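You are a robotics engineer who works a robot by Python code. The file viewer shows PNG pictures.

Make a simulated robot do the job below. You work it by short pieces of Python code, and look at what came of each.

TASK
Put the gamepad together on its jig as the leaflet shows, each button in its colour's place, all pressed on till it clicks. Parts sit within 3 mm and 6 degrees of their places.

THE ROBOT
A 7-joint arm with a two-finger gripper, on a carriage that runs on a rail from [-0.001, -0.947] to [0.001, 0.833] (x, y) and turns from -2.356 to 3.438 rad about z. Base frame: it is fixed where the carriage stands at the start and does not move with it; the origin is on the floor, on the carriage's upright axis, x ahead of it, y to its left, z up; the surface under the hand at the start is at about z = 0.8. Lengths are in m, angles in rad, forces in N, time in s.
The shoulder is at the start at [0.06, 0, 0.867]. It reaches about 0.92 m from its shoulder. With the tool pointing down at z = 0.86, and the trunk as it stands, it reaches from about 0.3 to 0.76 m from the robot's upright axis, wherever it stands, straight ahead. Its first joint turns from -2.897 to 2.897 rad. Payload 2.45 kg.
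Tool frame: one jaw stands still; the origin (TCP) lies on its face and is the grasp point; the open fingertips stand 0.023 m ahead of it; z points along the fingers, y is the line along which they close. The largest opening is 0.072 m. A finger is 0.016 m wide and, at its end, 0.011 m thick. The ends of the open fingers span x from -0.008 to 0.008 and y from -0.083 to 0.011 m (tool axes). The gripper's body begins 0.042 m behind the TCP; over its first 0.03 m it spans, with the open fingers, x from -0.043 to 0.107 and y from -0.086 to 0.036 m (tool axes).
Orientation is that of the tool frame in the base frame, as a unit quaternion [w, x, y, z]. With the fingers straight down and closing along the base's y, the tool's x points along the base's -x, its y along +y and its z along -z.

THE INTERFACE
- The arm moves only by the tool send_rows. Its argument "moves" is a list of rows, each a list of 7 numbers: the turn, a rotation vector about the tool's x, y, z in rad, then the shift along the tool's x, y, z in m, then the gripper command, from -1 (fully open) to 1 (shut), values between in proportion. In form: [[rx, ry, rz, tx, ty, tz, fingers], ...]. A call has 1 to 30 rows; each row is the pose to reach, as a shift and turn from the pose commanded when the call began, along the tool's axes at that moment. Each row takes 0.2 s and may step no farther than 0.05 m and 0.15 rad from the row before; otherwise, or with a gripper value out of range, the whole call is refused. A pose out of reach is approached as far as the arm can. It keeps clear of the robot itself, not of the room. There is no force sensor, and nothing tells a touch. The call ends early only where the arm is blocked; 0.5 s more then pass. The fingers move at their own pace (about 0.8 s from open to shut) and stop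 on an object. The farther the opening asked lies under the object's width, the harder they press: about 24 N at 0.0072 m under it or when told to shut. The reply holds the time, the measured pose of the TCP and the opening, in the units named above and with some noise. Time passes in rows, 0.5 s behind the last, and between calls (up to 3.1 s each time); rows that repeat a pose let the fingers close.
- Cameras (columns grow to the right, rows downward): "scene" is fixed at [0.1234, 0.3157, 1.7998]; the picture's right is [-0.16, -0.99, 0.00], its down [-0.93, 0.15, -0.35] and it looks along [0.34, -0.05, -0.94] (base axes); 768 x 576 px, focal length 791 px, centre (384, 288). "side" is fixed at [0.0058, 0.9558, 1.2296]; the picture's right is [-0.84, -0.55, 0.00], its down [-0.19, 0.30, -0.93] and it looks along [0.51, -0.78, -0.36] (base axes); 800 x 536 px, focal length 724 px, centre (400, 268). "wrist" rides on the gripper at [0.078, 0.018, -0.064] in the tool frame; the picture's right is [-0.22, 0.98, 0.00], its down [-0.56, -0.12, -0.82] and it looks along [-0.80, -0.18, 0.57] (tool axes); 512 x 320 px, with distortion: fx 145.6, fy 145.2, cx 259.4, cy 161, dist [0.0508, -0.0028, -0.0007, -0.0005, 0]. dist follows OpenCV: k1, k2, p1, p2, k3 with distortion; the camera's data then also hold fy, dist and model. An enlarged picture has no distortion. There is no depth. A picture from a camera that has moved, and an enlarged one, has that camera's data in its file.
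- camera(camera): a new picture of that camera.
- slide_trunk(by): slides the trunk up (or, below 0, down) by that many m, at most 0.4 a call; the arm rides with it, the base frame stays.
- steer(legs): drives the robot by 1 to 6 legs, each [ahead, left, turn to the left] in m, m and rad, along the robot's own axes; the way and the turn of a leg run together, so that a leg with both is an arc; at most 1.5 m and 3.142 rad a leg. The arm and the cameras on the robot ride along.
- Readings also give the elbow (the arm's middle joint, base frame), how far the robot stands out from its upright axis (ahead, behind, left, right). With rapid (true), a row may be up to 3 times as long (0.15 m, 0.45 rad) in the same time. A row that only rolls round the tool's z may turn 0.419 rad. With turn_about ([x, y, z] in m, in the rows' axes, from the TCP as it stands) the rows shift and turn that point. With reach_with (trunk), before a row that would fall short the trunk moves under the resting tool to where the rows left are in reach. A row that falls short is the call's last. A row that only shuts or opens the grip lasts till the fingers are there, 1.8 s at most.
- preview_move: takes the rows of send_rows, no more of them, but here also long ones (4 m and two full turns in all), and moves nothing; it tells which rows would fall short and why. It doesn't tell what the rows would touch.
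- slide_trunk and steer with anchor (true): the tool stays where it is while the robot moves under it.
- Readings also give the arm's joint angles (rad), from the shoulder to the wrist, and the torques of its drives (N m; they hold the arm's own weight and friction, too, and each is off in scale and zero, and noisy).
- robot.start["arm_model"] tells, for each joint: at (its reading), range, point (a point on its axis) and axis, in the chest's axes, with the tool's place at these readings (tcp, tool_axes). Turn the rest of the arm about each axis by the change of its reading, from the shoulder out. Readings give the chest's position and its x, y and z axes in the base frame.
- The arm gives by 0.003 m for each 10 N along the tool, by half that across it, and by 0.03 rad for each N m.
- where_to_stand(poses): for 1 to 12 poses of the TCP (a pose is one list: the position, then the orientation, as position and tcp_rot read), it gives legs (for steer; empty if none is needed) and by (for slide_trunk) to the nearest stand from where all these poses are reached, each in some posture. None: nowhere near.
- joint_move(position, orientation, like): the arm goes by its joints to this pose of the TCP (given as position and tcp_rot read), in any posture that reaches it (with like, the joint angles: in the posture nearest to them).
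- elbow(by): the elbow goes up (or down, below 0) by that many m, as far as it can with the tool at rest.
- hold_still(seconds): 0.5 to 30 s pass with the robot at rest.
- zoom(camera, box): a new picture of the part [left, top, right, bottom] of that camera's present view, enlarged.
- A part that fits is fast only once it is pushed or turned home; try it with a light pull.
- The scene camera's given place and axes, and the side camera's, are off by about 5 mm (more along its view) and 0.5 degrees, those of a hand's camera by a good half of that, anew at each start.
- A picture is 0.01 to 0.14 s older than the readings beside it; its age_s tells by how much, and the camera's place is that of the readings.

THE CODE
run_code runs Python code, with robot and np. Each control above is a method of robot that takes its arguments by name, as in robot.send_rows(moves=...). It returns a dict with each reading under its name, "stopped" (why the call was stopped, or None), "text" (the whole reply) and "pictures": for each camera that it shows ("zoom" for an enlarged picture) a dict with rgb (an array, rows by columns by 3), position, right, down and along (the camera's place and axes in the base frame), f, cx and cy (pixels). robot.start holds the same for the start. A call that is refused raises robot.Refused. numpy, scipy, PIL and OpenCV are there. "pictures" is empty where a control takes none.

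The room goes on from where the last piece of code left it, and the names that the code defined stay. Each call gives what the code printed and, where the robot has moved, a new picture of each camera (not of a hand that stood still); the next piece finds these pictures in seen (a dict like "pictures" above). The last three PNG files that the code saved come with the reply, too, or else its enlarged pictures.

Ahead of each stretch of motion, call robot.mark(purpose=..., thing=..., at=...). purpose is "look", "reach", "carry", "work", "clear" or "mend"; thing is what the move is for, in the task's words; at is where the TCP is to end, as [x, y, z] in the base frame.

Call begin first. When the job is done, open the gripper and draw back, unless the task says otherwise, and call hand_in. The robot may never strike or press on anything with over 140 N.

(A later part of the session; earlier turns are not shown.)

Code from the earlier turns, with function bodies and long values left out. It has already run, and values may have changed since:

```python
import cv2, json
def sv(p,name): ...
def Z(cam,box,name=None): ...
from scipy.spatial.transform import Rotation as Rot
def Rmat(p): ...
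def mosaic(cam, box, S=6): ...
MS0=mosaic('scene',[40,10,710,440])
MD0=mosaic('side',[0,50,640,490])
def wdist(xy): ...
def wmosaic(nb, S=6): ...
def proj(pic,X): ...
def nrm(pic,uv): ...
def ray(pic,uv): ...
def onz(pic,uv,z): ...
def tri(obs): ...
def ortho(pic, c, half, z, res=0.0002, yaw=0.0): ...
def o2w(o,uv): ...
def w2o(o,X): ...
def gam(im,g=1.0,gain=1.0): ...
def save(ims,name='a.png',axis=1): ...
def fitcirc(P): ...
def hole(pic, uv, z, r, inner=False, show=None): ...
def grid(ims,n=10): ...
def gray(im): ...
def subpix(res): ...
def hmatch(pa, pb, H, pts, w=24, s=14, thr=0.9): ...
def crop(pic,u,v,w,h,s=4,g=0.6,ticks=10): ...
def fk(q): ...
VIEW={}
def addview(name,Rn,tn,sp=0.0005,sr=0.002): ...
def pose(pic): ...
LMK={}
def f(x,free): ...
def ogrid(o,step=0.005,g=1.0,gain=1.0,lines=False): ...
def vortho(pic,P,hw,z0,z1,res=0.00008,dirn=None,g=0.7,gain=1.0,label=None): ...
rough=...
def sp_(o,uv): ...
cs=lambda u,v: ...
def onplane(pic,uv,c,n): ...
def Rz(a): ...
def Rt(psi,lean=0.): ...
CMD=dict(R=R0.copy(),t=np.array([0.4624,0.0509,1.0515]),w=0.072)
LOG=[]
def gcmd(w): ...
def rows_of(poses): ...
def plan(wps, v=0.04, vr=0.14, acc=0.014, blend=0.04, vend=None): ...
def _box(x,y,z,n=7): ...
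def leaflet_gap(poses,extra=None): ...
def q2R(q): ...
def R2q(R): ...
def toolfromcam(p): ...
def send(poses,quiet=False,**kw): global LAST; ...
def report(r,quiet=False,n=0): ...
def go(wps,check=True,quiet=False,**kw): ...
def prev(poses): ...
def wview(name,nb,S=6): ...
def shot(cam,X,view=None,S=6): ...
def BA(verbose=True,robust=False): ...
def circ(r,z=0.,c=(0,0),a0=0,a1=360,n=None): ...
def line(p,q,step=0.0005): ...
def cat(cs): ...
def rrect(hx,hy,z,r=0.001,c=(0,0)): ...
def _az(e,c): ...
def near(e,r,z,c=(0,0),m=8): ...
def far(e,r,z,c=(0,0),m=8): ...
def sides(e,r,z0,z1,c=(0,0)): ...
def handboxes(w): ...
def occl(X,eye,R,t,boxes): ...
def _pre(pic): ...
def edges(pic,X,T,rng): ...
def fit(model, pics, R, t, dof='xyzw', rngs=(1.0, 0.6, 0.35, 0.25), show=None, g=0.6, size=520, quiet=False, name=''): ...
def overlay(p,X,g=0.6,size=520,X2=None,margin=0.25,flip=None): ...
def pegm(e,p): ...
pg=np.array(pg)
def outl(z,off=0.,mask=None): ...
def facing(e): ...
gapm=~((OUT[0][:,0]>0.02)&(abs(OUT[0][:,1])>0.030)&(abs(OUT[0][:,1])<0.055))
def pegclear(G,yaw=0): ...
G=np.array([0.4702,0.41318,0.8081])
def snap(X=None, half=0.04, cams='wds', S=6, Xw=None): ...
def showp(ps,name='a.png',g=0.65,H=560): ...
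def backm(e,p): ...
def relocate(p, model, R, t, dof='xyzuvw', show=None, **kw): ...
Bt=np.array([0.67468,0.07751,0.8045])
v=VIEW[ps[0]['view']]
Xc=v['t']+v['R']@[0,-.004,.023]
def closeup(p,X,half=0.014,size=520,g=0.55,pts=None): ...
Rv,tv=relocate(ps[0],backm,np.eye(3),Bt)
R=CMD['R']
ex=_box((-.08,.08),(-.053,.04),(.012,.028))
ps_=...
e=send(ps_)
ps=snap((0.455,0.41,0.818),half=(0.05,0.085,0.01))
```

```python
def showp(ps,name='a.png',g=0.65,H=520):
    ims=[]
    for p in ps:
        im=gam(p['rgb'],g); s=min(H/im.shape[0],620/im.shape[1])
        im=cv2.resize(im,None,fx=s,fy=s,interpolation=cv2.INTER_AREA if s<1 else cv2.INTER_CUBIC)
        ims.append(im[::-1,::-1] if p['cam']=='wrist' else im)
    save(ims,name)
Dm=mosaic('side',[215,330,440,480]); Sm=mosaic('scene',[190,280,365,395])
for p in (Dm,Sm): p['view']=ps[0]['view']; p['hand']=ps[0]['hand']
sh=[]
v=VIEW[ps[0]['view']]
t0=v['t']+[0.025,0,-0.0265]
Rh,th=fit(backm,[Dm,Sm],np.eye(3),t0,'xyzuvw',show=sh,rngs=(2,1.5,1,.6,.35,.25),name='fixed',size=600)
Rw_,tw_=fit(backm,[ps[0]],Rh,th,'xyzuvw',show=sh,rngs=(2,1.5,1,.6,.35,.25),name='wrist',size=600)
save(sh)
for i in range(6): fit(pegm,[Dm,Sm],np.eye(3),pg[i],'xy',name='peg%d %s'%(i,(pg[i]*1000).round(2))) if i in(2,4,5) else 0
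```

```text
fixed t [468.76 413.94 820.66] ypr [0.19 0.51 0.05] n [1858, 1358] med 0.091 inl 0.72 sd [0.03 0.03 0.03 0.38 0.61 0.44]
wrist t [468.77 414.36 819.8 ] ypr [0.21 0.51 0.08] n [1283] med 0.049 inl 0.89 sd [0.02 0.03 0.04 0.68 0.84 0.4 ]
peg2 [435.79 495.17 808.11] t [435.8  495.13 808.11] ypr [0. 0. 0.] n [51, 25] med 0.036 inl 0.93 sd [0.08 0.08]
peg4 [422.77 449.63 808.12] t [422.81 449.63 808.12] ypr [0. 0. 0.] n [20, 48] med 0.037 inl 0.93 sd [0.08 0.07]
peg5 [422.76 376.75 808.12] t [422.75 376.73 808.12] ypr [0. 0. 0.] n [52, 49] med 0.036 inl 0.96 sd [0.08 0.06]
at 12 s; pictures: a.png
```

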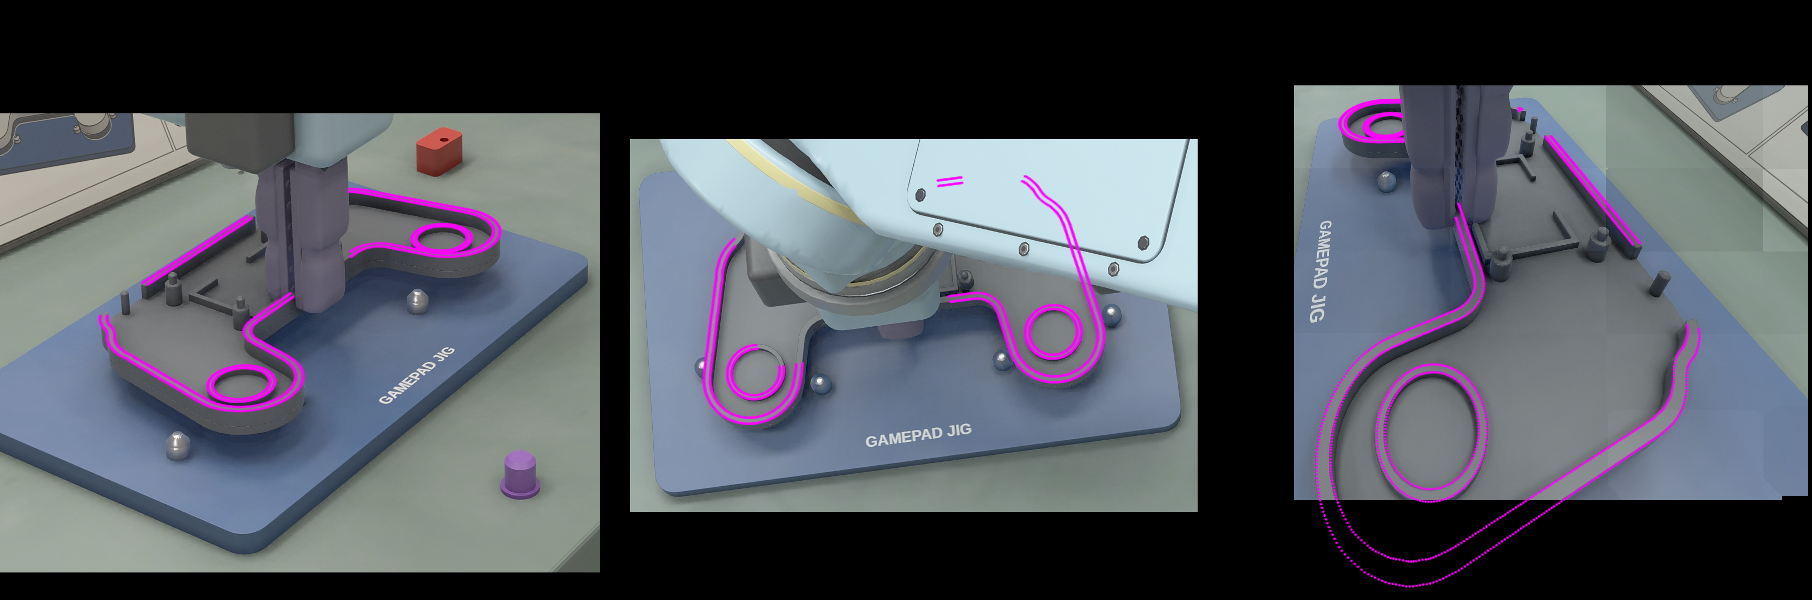

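```python
def corrected(Rh,th,Rg,tg):
    dR=Rg@Rh.T; return dR@CMD['R'], dR@(CMD['t']-th)+tg
def up(t,dz): return np.array(t)+[0,0,dz]
Rn_,tn_=corrected(Rh,th,np.eye(3),G); tn_=tn_+[-0.0002,0,0]; print(tn_)
w=CMD['w']
e=send([(up(tn_,z/1000),Rn_,w) for z in (10,7,4,2,0.5)])
robot.mark(purpose='work',thing='back shell',at=list(up(tn_,-.004)))
ps=snap((0.455,0.41,0.815),half=(0.05,0.085,0.01),cams='ds')
Rh,th=fit(backm,ps,np.eye(3),G,'xyzuvw',name='fixed')
showp(ps)
```

```text
[0.4462 0.4118 0.8352]
t 13.2 rows 5 cmd [446.2 411.8 835.7] read-cmd [-0.1  0.5 -0. ] cam-cmd [ 1.1  1.2 -0.3] rot [-0.6  1.8 -3.8] [-1.4  3.4 -3.9] w 0.0023
   q [-0.602  0.668  0.344  1.522 -0.576  1.164 -0.864] tau [ -0.05 -21.74   2.25  -4.96  -0.05  -0.09   0.09] chest [ 0.0003 -0.0012  0.8669]
fixed t [470.96 412.36 806.89] ypr [-0.33  0.56 -0.28] n [974, 1304] med 0.101 inl 0.68 sd [0.03 0.03 0.03 0.53 0.83 0.53]
at 13 s; pictures: scene, wrist, side, a.png
```

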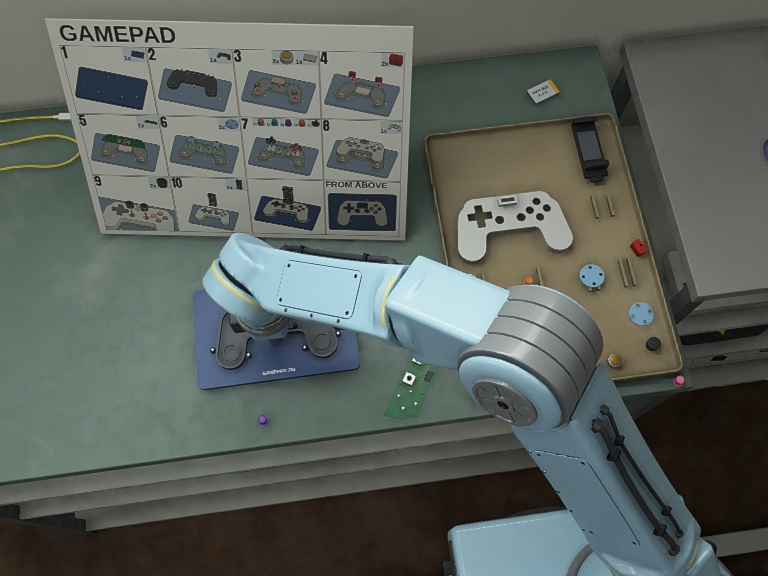

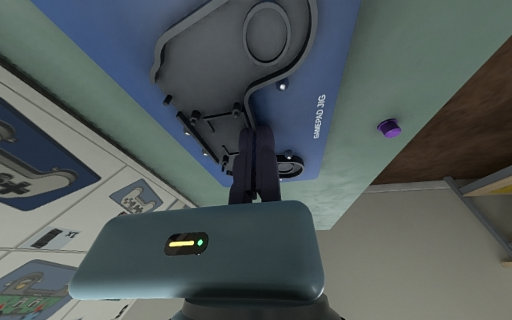

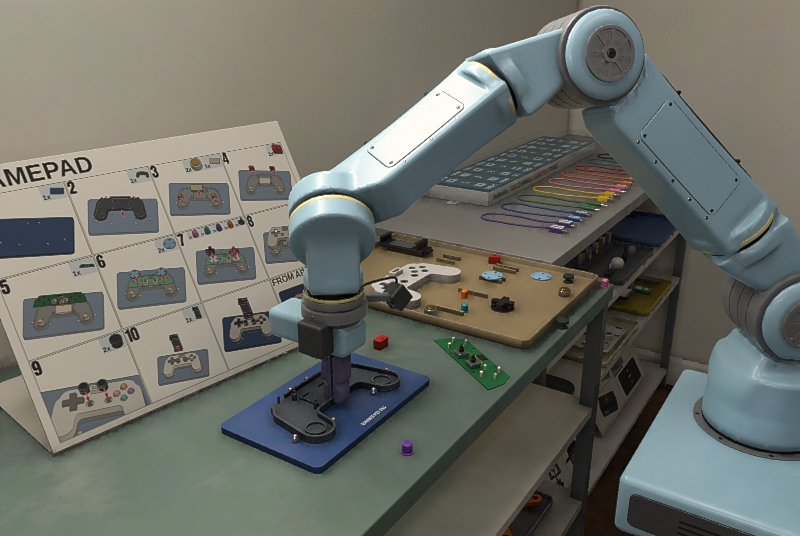

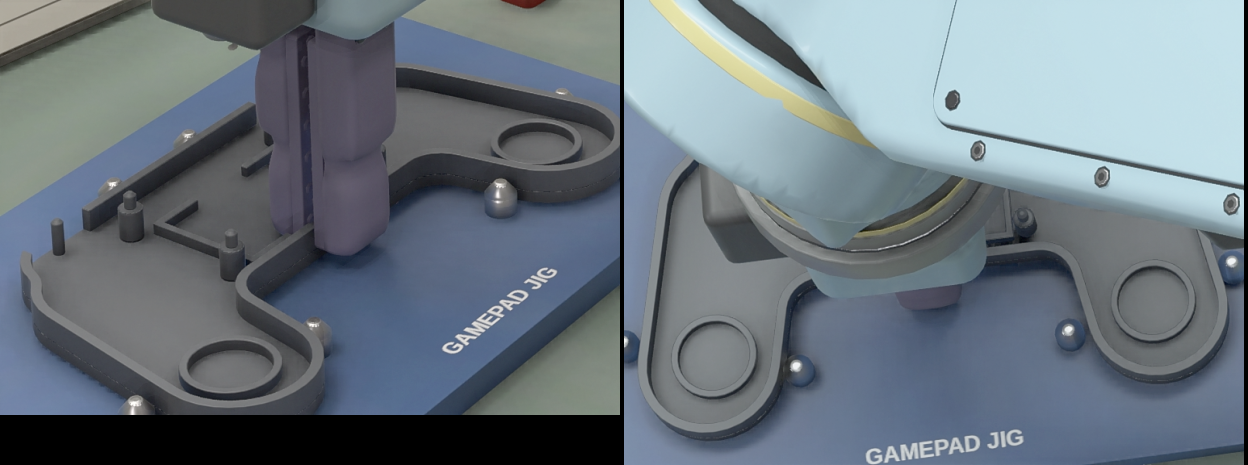

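```python
ps=snap((0.455,0.41,0.815),half=(0.05,0.085,0.01),cams='w')
Dm=mosaic('side',[215,330,440,480]); Sm=mosaic('scene',[190,280,365,395])
for p in (Dm,Sm): p['view']=ps[0]['view']; p['hand']=ps[0]['hand']
for t0 in (G,G+[.0005,0,.0005],G+[0,-.0005,0.0003]):
    R1,t1=fit(backm,[Dm,Sm],np.eye(3),t0,'xyzuvw',name='fixed',rngs=(1.5,1,.6,.35,.25))
R2,t2=fit(backm,[ps[0]],np.eye(3),G,'xyzuvw',name='wrist')
for i in (2,4,5,3): fit(pegm,[Dm,Sm],np.eye(3),pg[i],'xyz',name='peg%d %s'%(i,(pg[i]*1000).round(2)))
P=backm(0,0)[0]@R1.T+t1
save(grid([closeup(p,G+[x,y,.006],0.022,pts=[P],size=450) for p in (Dm,Sm) for x,y in((-.042,.059),(-.042,-.059),(0.015,.05))],3))
```

```text
fixed t [470.6  412.29 809.02] ypr [-0.29  0.01  0.06] n [1815, 1354] med 0.087 inl 0.75 sd [0.03 0.03 0.03 0.35 0.65 0.4 ]
fixed t [470.6  412.29 809.02] ypr [-0.29  0.01  0.06] n [1813, 1354] med 0.087 inl 0.75 sd [0.03 0.03 0.03 0.35 0.65 0.4 ]
fixed t [470.6  412.29 809.02] ypr [-0.29  0.01  0.06] n [1813, 1354] med 0.087 inl 0.75 sd [0.03 0.03 0.03 0.35 0.65 0.4 ]
wrist t [470.25 413.3  807.31] ypr [-0.25 -0.53  0.22] n [695] med 0.057 inl 0.8 sd [0.04 0.04 0.06 0.91 1.23 0.86]
peg2 [435.79 495.17 808.11] t [435.8  495.13 808.09] ypr [0. 0. 0.] n [54, 45] med 0.034 inl 0.98 sd [0.08 0.07 0.1 ]
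peg4 [422.77 449.63 808.12] t [422.78 449.63 808.13] ypr [0. 0. 0.] n [35, 54] med 0.036 inl 0.91 sd [0.08 0.07 0.12]
peg5 [422.76 376.75 808.12] t [422.74 376.79 808.17] ypr [0. 0. 0.] n [50, 54] med 0.043 inl 0.99 sd [0.09 0.09 0.1 ]
peg3 [435.73 331.24 808.12] t [435.68 331.24 808.16] ypr [0. 0. 0.] n [28, 38] med 0.051 inl 0.8 sd [0.14 0.09 0.16]
at 13 s; pictures: a.png
```

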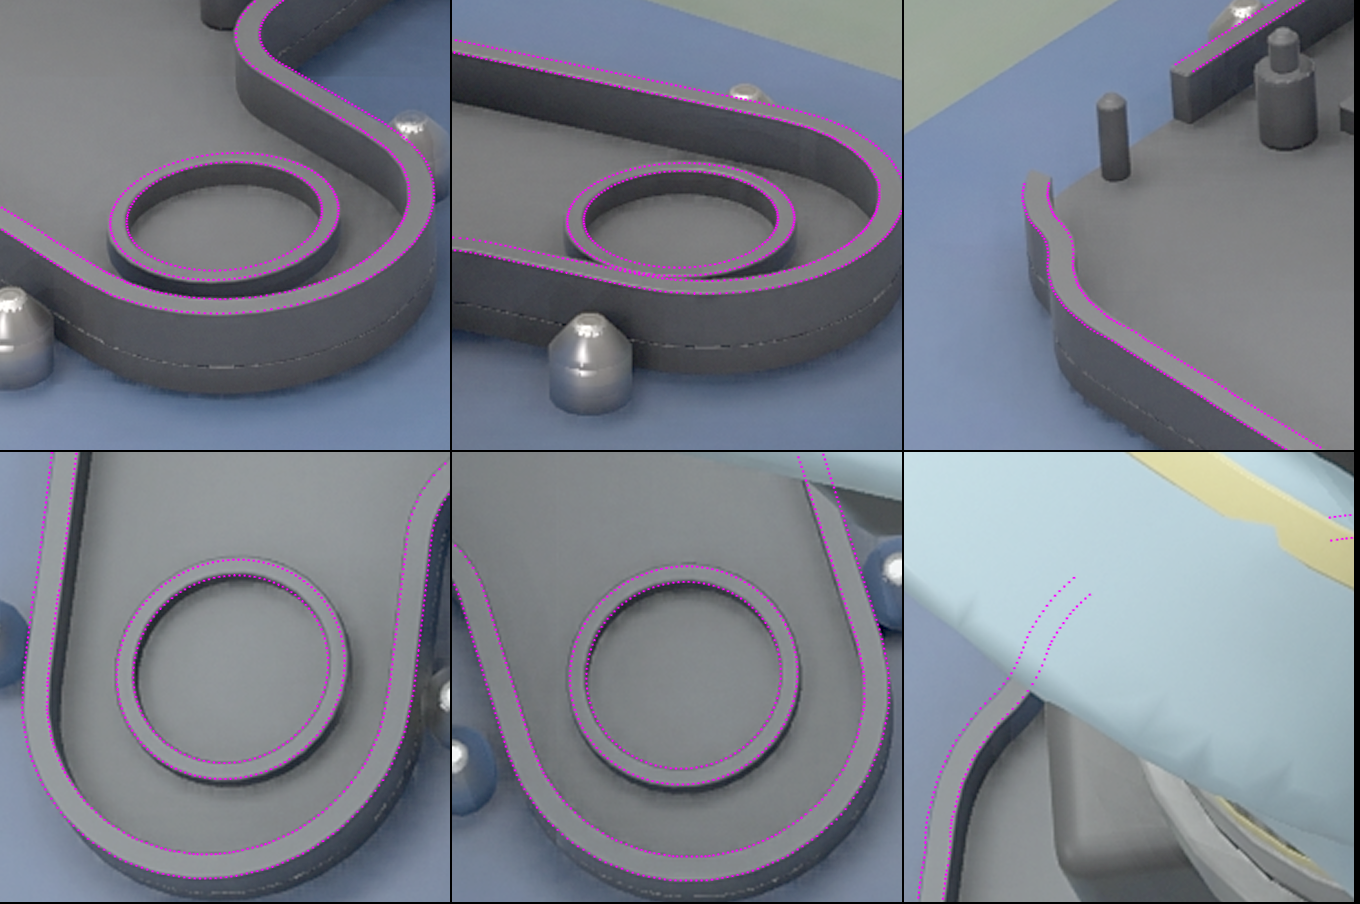

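```python
Rn_,tn_=corrected(R1,t1,np.eye(3),G); tn_=tn_+[0.0001,-0.0002,0]; print(tn_)
w=CMD['w']
e=send([(up(tn_,z/1000),Rn_,w) for z in (0,-2,-4,-5)])
def jigpics(box_d=[235,335,420,460],box_s=[200,285,355,385]):
    p=robot.camera(camera='wrist')['pictures']['wrist']; Rc,tc=toolfromcam(p)
    out=[mosaic('side',box_d),mosaic('scene',box_s)]
    for q in out: q['hand']=(Rc,tc,LOG[-1]['w'])
    return out
pj=jigpics()
R1,t1=fit(backm,pj,np.eye(3),G,'xyzuvw',name='fixed',rngs=(1.5,1,.6,.35,.25))
```

```text
[0.4459 0.4124 0.8348]
t 14.0 rows 4 cmd [445.9 412.4 829.8] read-cmd [-0.2 -0.4  5.2] cam-cmd [-0.7  1.4  4.4] rot [ 0.4  1.9 -0.3] [1.1 1.4 1. ] w 0.0023
   q [-0.604  0.67   0.344  1.525 -0.578  1.159 -0.866] tau [ -0.91 -16.43   1.45  -3.1   -0.04  -0.16   0.11] chest [ 0.     -0.0015  0.8671]
fixed t [469.47 412.69 808.36] ypr [0.08 0.16 0.07] n [1800, 1341] med 0.084 inl 0.77 sd [0.02 0.03 0.03 0.35 0.65 0.4 ]
at 14 s; pictures: scene, wrist, side, 296_zoom.png, 297_zoom.png, 298_zoom.png
```

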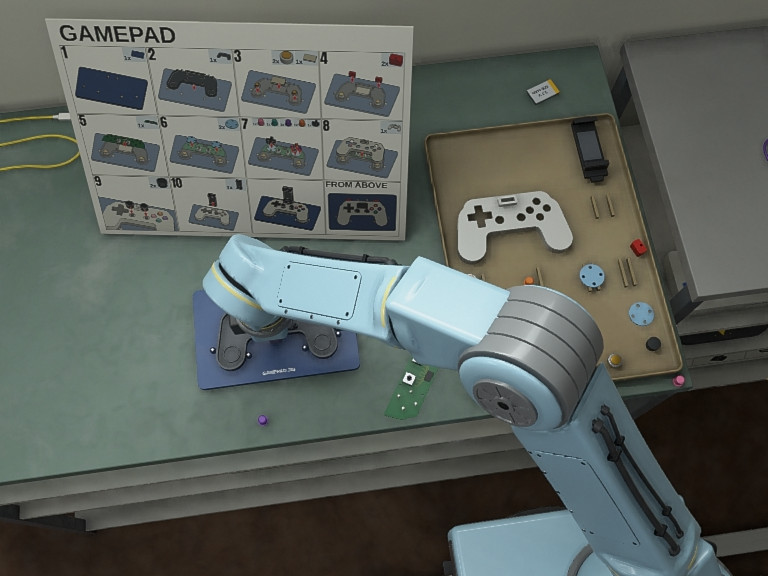

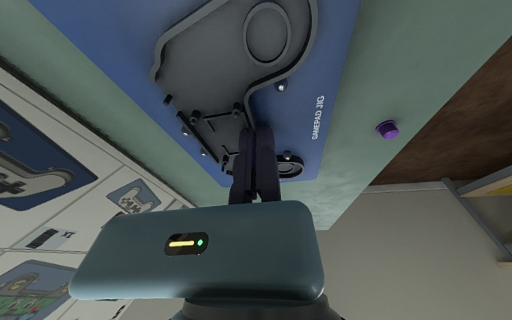

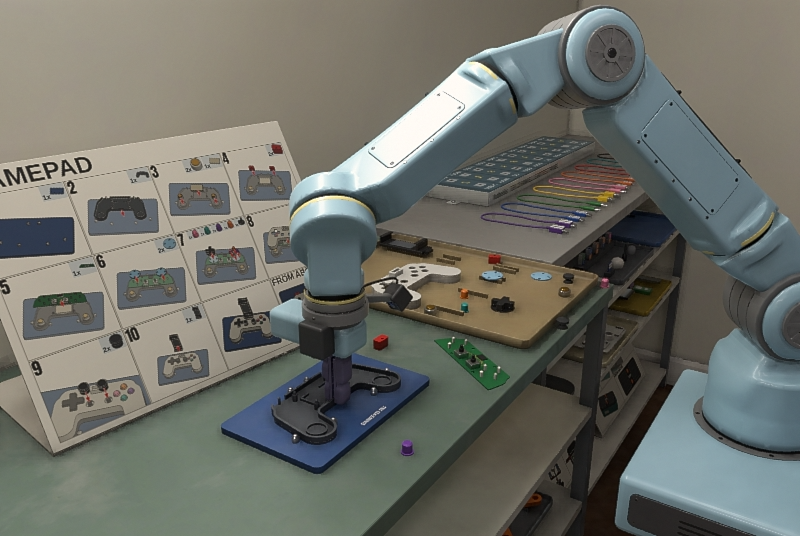

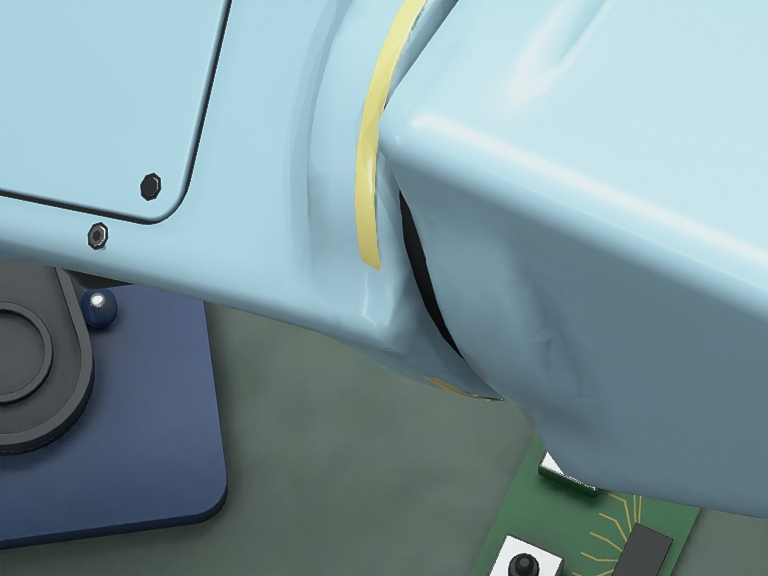

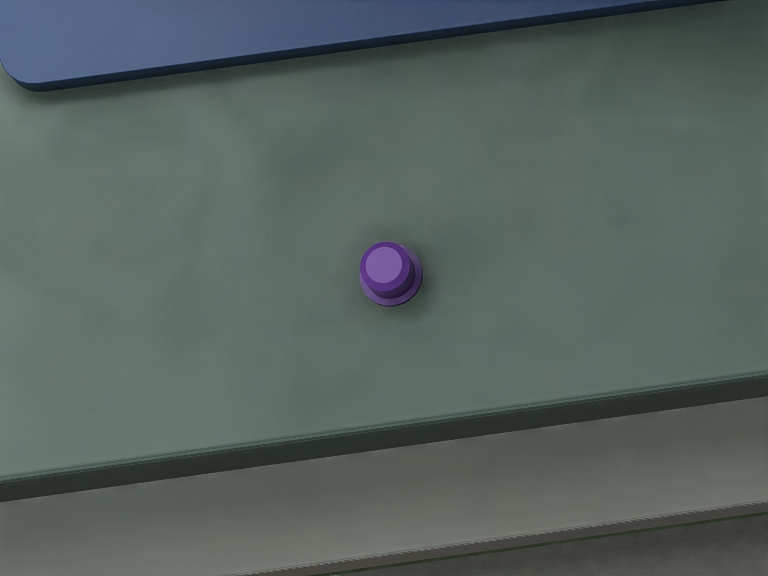

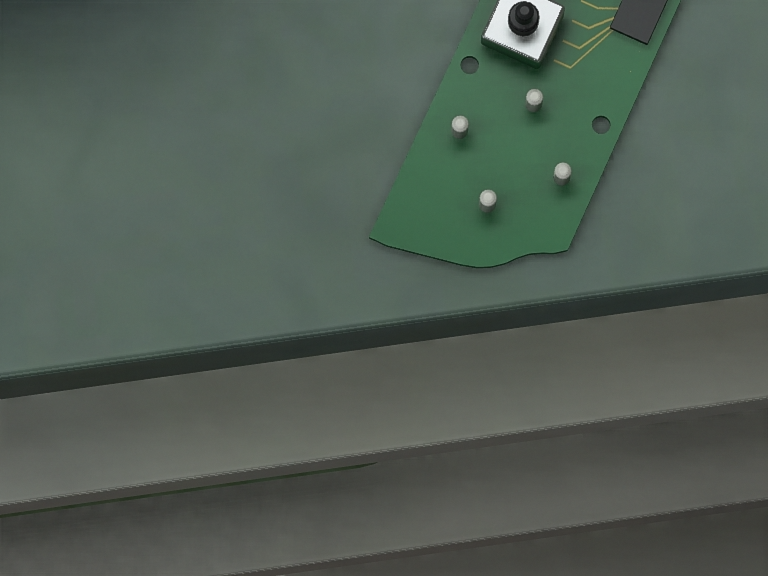

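```python
robot.mark(purpose='work',thing='back shell',at=list(up(tn_,.002)))
e=send([(up(tn_,z/1000),Rn_,w) for z in (-1.5,1,2.2)])
pj=jigpics()
R1,t1=fit(backm,pj,np.eye(3),G+[0,0,.001],'xyzuvw',name='fixed',rngs=(2,1.5,1,.6,.35,.25))
for i in (2,4,5): fit(pegm,pj,np.eye(3),pg[i],'xyz',name='peg%d %s'%(i,(pg[i]*1000).round(2)))
showp(pj[:1],H=300)
```

```text
t 14.9 rows 3 cmd [445.9 412.4 837. ] read-cmd [-0.6 -0.7 -0.5] cam-cmd [-0.6  1.2 -2.4] rot [ 0.4  1.9 -0.3] [-0.6  2.7  1.3] w 0.0023
   q [-0.604  0.667  0.346  1.527 -0.578  1.162 -0.866] tau [ -0.43 -22.27   2.31  -4.94  -0.12  -0.01   0.07] chest [ 0.0003 -0.0012  0.8668]
fixed t [469.37 412.66 808.96] ypr [0.15 0.17 0.04] n [1816, 1338] med 0.085 inl 0.76 sd [0.03 0.03 0.03 0.35 0.65 0.41]
peg2 [435.79 495.17 808.11] t [435.8  495.15 808.09] ypr [0. 0. 0.] n [53, 46] med 0.033 inl 0.99 sd [0.08 0.07 0.1 ]
peg4 [422.77 449.63 808.12] t [422.81 449.64 808.  ] ypr [0. 0. 0.] n [32, 54] med 0.032 inl 0.95 sd [0.08 0.07 0.11]
peg5 [422.76 376.75 808.12] t [422.74 376.77 808.15] ypr [0. 0. 0.] n [53, 53] med 0.043 inl 0.88 sd [0.09 0.08 0.1 ]
at 15 s; pictures: scene, wrist, side, a.png
```

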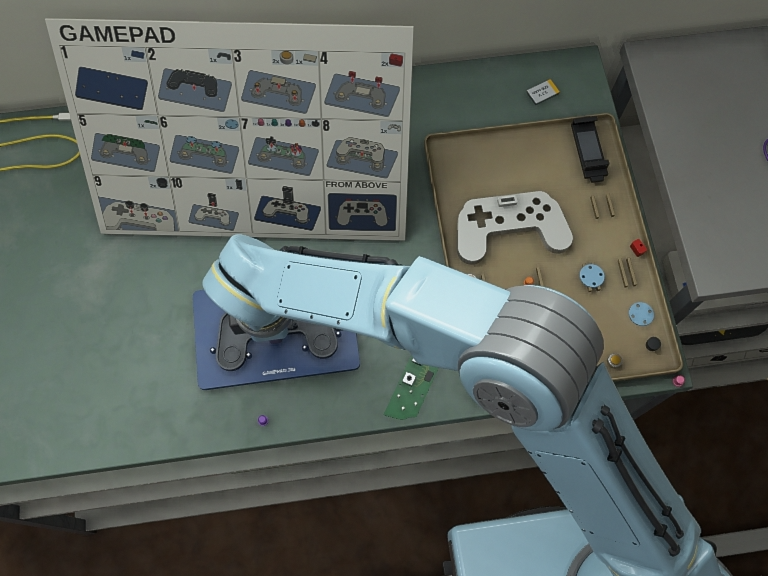

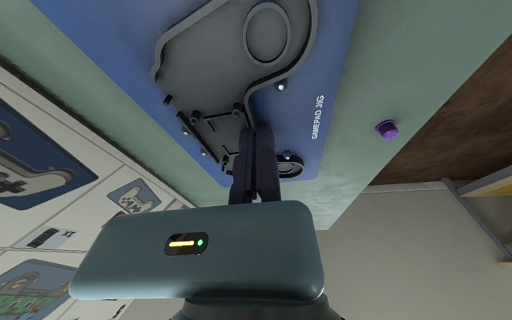

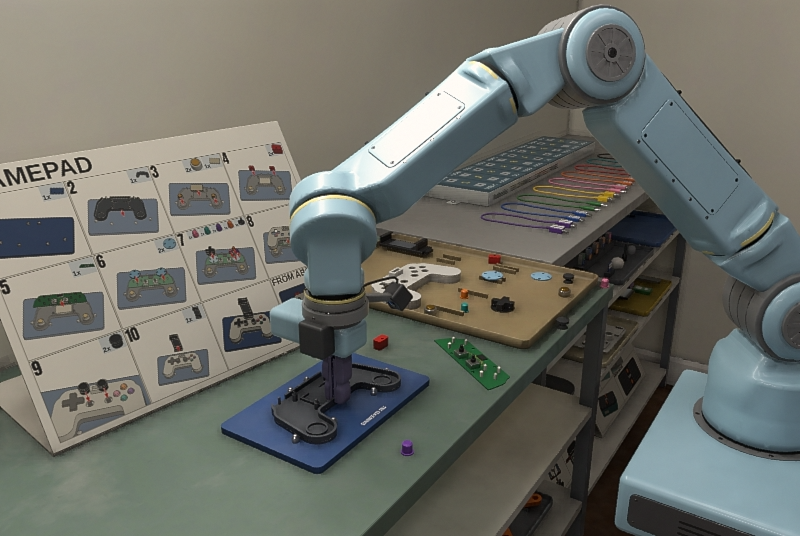

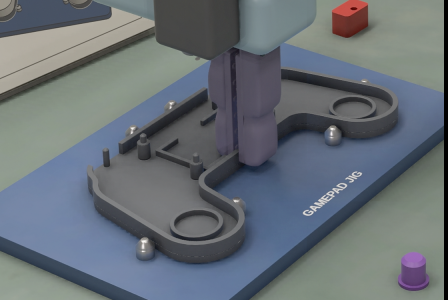

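```python
tn_=tn_+[0.0006,0.0005,0]
robot.mark(purpose='work',thing='back shell',at=list(up(tn_,-.010)))
e=send([(up(tn_,z/1000),Rn_,w) for z in (1.5,-1,-4,-7,-10,-11)])
pj=jigpics()
R1,t1=fit(backm,pj,np.eye(3),G,'xyzuvw',name='fixed',rngs=(2,1.5,1,.6,.35,.25))
e=send([(up(tn_,z/1000),Rn_,w) for z in (-6,-1,2,3.5)])
pj=jigpics()
R1,t1=fit(backm,pj,np.eye(3),G+[0,0,.001],'xyzuvw',name='fixed',rngs=(2,1.5,1,.6,.35,.25))
for i in (2,4,5): fit(pegm,pj,np.eye(3),pg[i],'xyz',name='peg%d %s'%(i,(pg[i]*1000).round(2)))
showp(pj[:1],H=400)
```

```text
t 16.2 rows 6 cmd [446.5 412.9 823.8] read-cmd [ 1.3 -0.1 10.4] cam-cmd [-0.4  0.4 11.8] rot [ 3.2 -3.8  1.1] [ 2.2 -3.6  0.9] w 0.0023
   q [-0.606  0.672  0.342  1.522 -0.581  1.154 -0.862] tau [-0.63 -9.24  0.94 -0.42  0.28 -0.61  0.13] chest [-0.0007 -0.0012  0.8677]
fixed t [470.66 413.39 808.34] ypr [0.21 0.16 0.07] n [1799, 1324] med 0.084 inl 0.76 sd [0.03 0.03 0.03 0.35 0.64 0.41]
t 17.3 rows 4 cmd [446.5 412.9 838.3] read-cmd [0.2 1.3 0.4] cam-cmd [ 0.7  0.  -0.3] rot [ 0.4  4.7 -1.7] [-0.6  3.5 -1.1] w 0.0023
   q [-0.604  0.668  0.346  1.515 -0.579  1.175 -0.874] tau [ -0.63 -22.16   1.99  -4.89  -0.32  -0.39   0.12] chest [-0.0001  0.0006  0.8669]
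fixed t [471.08 413.56 810.55] ypr [-0.11  0.51 -1.03] n [1014, 1263] med 0.097 inl 0.71 sd [0.03 0.03 0.05 0.46 1.35 0.48]
peg2 [435.79 495.17 808.11] t [435.8  495.13 808.09] ypr [0. 0. 0.] n [54, 38] med 0.024 inl 0.97 sd [0.07 0.07 0.09]
peg4 [422.77 449.63 808.12] t [422.8  449.66 808.04] ypr [0. 0. 0.] n [38, 54] med 0.045 inl 0.95 sd [0.09 0.07 0.13]
peg5 [422.76 376.75 808.12] t [422.75 376.77 808.15] ypr [0. 0. 0.] n [53, 54] med 0.048 inl 0.97 sd [0.09 0.08 0.09]
at 17 s; pictures: scene, wrist, side, a.png
```

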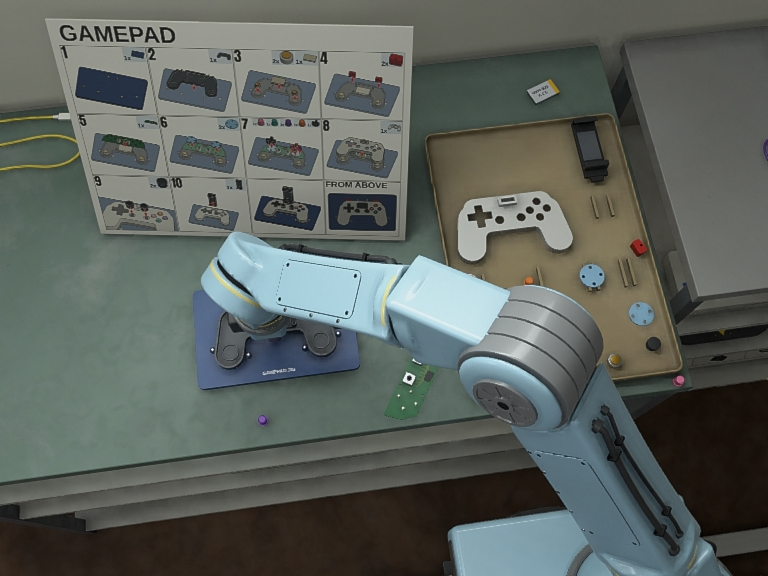

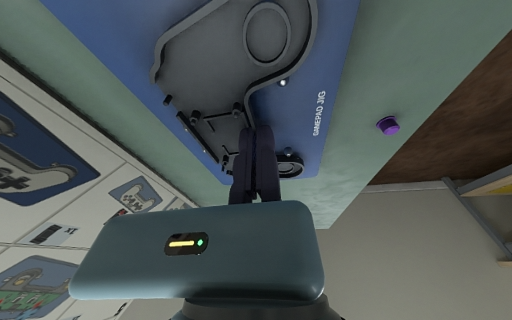

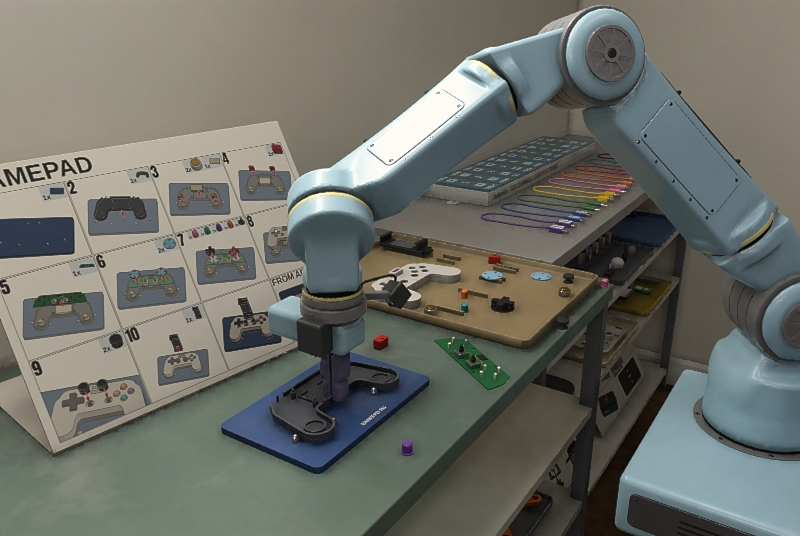

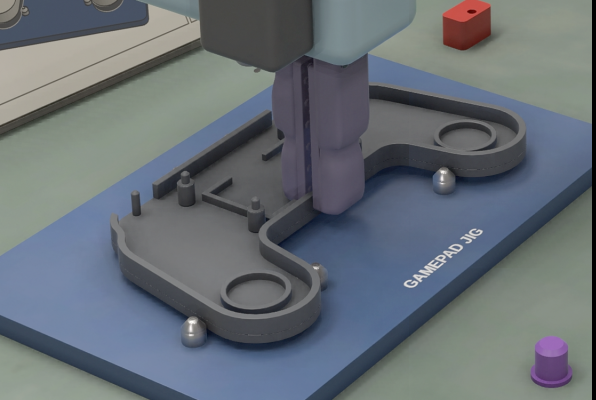

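```python
MS1=mosaic('scene',[420,70,700,270])
ZT=0.8002; ZF=0.8046
def motm(e,p):
    return cat([circ(.0063,.0112) if p['cam']=='scene' else far(e,.0063,.0112),sides(e,.009,.0005,.0085),near(e,.009,0.),sides(e,.0063,.0093,.0108)]+([far(e,.009,.009)] if p['cam']=='scene' else []))
def butm(e,p):
    return cat([circ(.0038,.012),sides(e,.0052,.002,.0103),near(e,.0066,0.),near(e,.0066,.0015),near(e,.0052,.0015)])
def stickm(e,p):
    return cat([circ(.0087,.012),near(e,.0087,.0087),sides(e,.0087,.009,.0117),near(e,.0078,0.,m=25)])
def padm(e,p):
    return cat([circ(.0163,.002),near(e,.0163,0,m=20)]+[circ(.0024,.002,c) for c in((.012,0),(-.012,0),(0,.012),(0,-.012))])
def crossc(L,h,z,r=.0012):
    cs=[]
    for k in range(4):
        Rk=Rz(90*k)
        for c in (line((L,-h+r,z),(L,h-r,z)),line((h+.0005,h,z),(L-r,h,z)),line((h+.0005,-h,z),(L-r,-h,z))): cs.append((c[0]@Rk.T,c[1]@Rk.T))
    return cat(cs)
def dpadm(e,p): return cat([crossc(.0162,.005,.0118),near(e,.017,0,m=15)])
def trigm(e,p): # origin under the hole, +x outward
    return cat([circ(.0019,.013),rrect(.006,.01,.013,.002,(.003,0))])
def batm(e,p): return rrect(.0125,.0205,.005,.001)
PT={}; sh=[]
def rough0(n): return tri([(MS0,np.array(rough[n][0])*3.),(MD0,np.array(rough[n][1])*3.)])[0]
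RG=(2,1.5,1,.6,.35,.25)
for n,m,z in [('m1',motm,ZF),('m2',motm,ZF),('orange',butm,ZF),('teal',butm,ZF),('purple',butm,ZT),('pink',butm,ZT),('s1',stickm,ZF),('s2',stickm,ZT)]:
    X=rough0(n); PT[n]=fit(m,[MS0,MD0],np.eye(3),(X[0],X[1],z),'xyz',rngs=RG,show=sh,size=200,name=n)
X=rough0('dpad'); PT['dpad']=fit(dpadm,[MS0,MD0],Rz(0),(X[0],X[1],ZF),'xyzw',rngs=RG,show=sh,size=200,name='dpad')
for n in('p1','p2'):
    c_=sum(LMK[n+k] for k in 'WNES')/4; d=LMK[n+'N']-LMK[n+'S']
    PT[n]=fit(padm,[MS0,MD0],Rz(np.degrees(np.arctan2(d[1],d[0]))),up(c_,-.002),'xyzw',show=sh,size=200,name=n)
PT['t1']=fit(trigm,[MS0,MD0],Rz(-3),up(LMK['t1'],-.013),'xyzw',show=sh,size=200,name='t1',rngs=RG)
PT['t2']=fit(trigm,[MS0,MD0],Rz(110),up(LMK['t2'],-.013),'xyzw',show=sh,size=200,name='t2',rngs=RG)
X=rough0('bat'); PT['bat']=fit(batm,[MS0,MD0],Rz(20),(X[0],X[1],X[2]-.005),'xyzw',show=sh,size=200,name='bat',rngs=RG)
save(grid(sh,8))
save(ogrid(ortho(MS1,[0.575,0.03],(0.145,0.15),0.8115,0.0003),step=0.01,g=.8),'b.png')
```

```text
m1 t [485.98 147.38 804.83] ypr [0. 0. 0.] n [184, 120] med 0.074 inl 0.72 sd [0.06 0.06 0.1 ]
m2 t [350.94 -19.42 804.87] ypr [0. 0. 0.] n [237, 145] med 0.083 inl 0.76 sd [0.05 0.07 0.09]
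orange t [473.87  68.47 804.22] ypr [0. 0. 0.] n [193, 201] med 0.044 inl 0.91 sd [0.05 0.05 0.06]
teal t [449.93 112.45 804.21] ypr [0. 0. 0.] n [195, 173] med 0.045 inl 0.85 sd [0.05 0.05 0.07]
purple t [337.42 439.83 800.17] ypr [0. 0. 0.] n [204, 204] med 0.038 inl 0.97 sd [0.04 0.03 0.05]
pink t [314.64 -97.15 800.39] ypr [0. 0. 0.] n [189, 203] med 0.047 inl 0.9 sd [0.04 0.06 0.05]
s1 t [365.91 -74.33 803.72] ypr [0. 0. 0.] n [202, 153] med 0.063 inl 0.84 sd [0.05 0.07 0.07]
s2 t [315.06  79.59 799.68] ypr [0. 0. 0.] n [189, 161] med 0.061 inl 0.81 sd [0.05 0.06 0.07]
dpad t [408.91  72.62 803.88] ypr [6.43 0.   0.  ] n [288, 243] med 0.082 inl 0.71 sd [0.05 0.06 0.06 3.32]
p1 t [469.83 -16.33 811.52] ypr [0. 0. 0.] n [299, 403] med 0.068 inl 0.8 sd [0.04 0.05 0.05 5.97]
p2 t [409.85 -71.29 804.55] ypr [8.73 0.   0.  ] n [398, 403] med 0.059 inl 0.78 sd [0.03 0.04 0.05 3.44]
t1 t [488.05 263.89 800.02] ypr [-2.57  0.    0.  ] n [112, 114] med 0.038 inl 0.92 sd [0.06 0.08 0.07 9.14]
t2 t [502.84 -91.72 804.13] ypr [110.59   0.     0.  ] n [117, 113] med 0.053 inl 0.89 sd [ 0.08  0.07  0.08 10.51]
bat t [768.63 -13.77 801.77] ypr [20.76  0.    0.  ] n [124, 218] med 0.068 inl 0.54 sd [0.07 0.06 0.08 3.33]
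at 17 s; pictures: a.png, b.png
```

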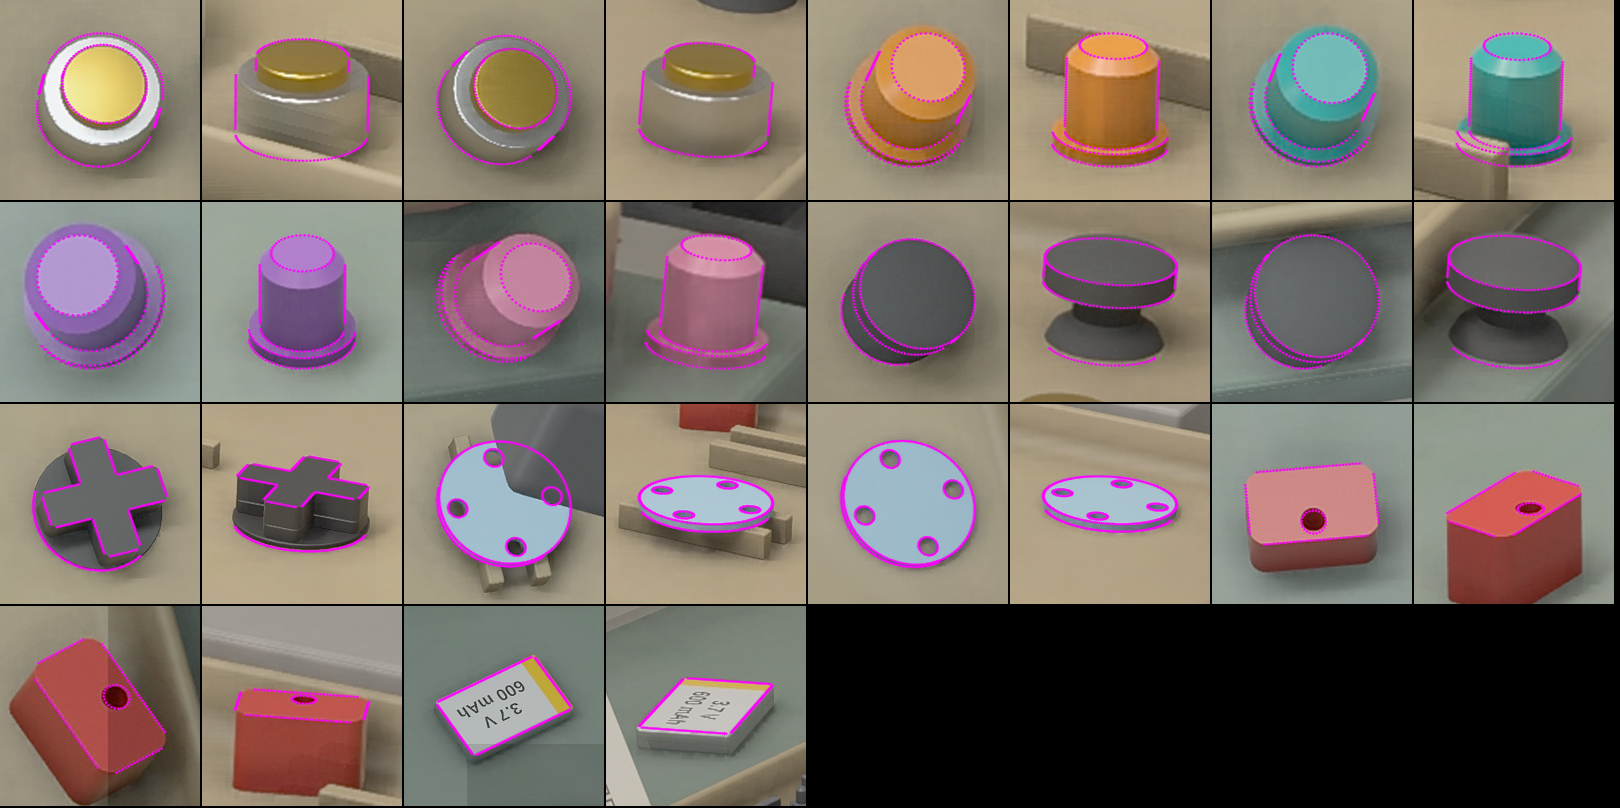

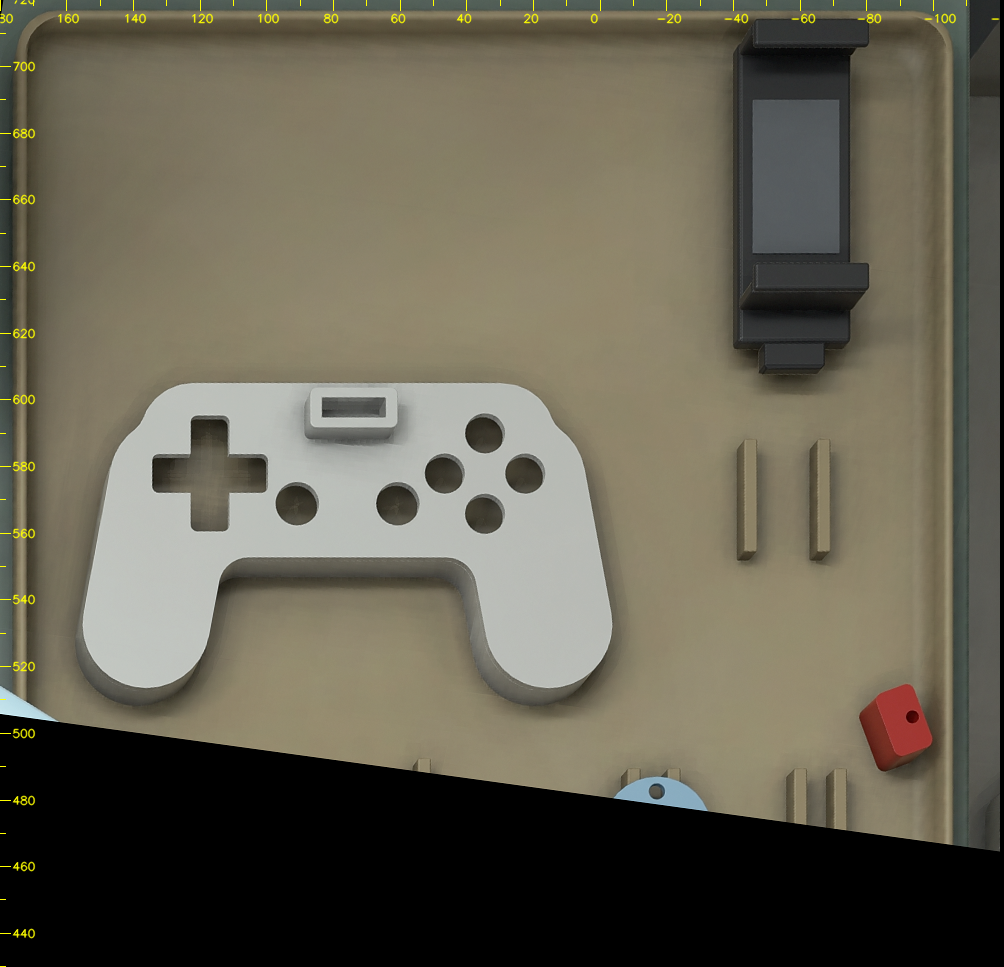

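```python
ZF=0.8042; ZT=0.8001
Rb,tb=PT['bat']
ims=[vortho(MD0,PT['m2'][1],0.012,0.799,0.821,res=0.00005),vortho(MD0,PT['s1'][1],0.012,0.799,0.821,res=0.00005,g=.5),vortho(MD0,tb+Rb@[0,.0205,0],0.016,0.796,0.812,res=0.00005,dirn=-Rb[:,0])]
save(ims)
save([ogrid(ortho(MS0,tb,(0.018,0.026),0.8068,0.00007,yaw=np.radians(20.76)),step=.001*5),ogrid(ortho(MS0,PT['dpad'][1],0.019,0.8157,0.00007,yaw=np.radians(6.43)),g=.5)],'b.png')
```

```text
at 17 s; pictures: a.png, b.png
```

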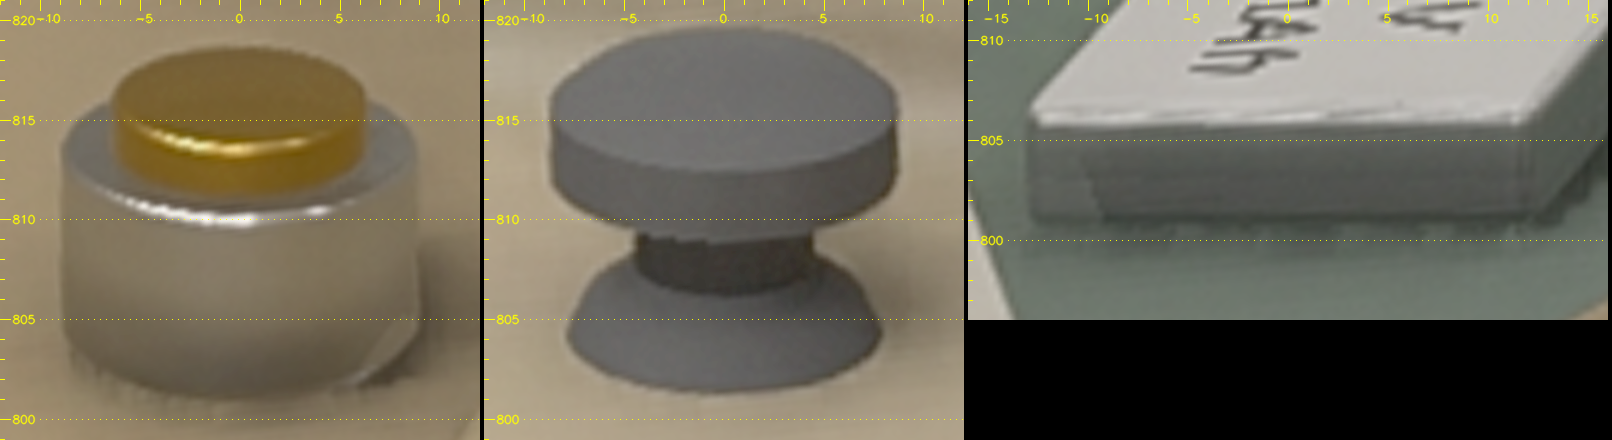

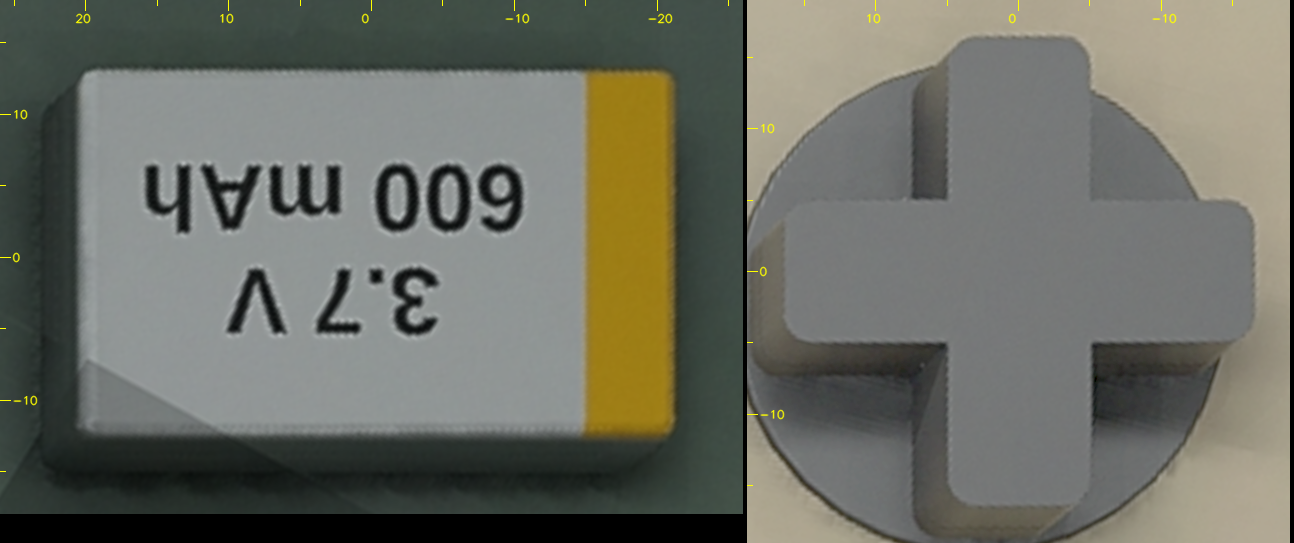

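```python
def motm(e,p):
    return cat([circ(.0063,.0117) if p['cam']=='scene' else far(e,.0062,.0119),sides(e,.009,.0008,.009),near(e,.0089,0.0001),sides(e,.0063,.0098,.0114)]+([far(e,.0089,.0093)] if p['cam']=='scene' else []))
def stickm(e,p):
    return cat([circ(.0087,.0115),near(e,.0087,.0082),sides(e,.0087,.0085,.0112),near(e,.0078,0.,m=25)])
def batm(e,p): return rrect(.01285,.02085,.0058,.001)
def backm(e,p):
    return cat([outl(.0088,0,gapm),outl(.0088,-0.0024,gapm)]+[circ(r,.0058,(-.0421,s*.059)) for r in(.0095,.0112) for s in(-1,1)])
for n,m in(('m1',motm),('m2',motm),('s1',stickm),('s2',stickm)): PT[n]=fit(m,[MS0,MD0],np.eye(3),PT[n][1],'xyz',name=n)
PT['bat']=fit(batm,[MS0,MD0],Rb,up(tb,-.001),'xyzw',name='bat')
pj2=jigpics()
for P_ in (pj,pj2): fit(backm,P_,np.eye(3),G+[0,0,.003],'xyzuvw',name='fixed',rngs=(2,1.5,1,.6,.35,.25))
showp(pj2[:1],H=100)
```

```text
m1 t [486.05 147.3  804.14] ypr [0. 0. 0.] n [191, 109] med 0.099 inl 0.67 sd [0.07 0.07 0.13]
m2 t [350.93 -19.37 804.49] ypr [0. 0. 0.] n [241, 144] med 0.083 inl 0.76 sd [0.05 0.07 0.12]
s1 t [365.87 -74.25 804.28] ypr [0. 0. 0.] n [202, 185] med 0.049 inl 0.86 sd [0.04 0.06 0.06]
s2 t [315.03  79.64 800.22] ypr [0. 0. 0.] n [188, 192] med 0.052 inl 0.82 sd [0.04 0.05 0.06]
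bat t [769.21 -14.14 800.6 ] ypr [20.75  0.    0.  ] n [252, 213] med 0.046 inl 0.95 sd [0.08 0.05 0.08 2.68]
fixed t [470.82 413.63 811.4 ] ypr [ 0.06  0.3  -0.11] n [1874, 1356] med 0.085 inl 0.78 sd [0.02 0.03 0.03 0.37 0.6  0.38]
fixed t [470.82 413.63 811.4 ] ypr [ 0.06  0.3  -0.11] n [1875, 1361] med 0.085 inl 0.77 sd [0.02 0.03 0.03 0.37 0.6  0.39]
at 17 s; pictures: a.png
```

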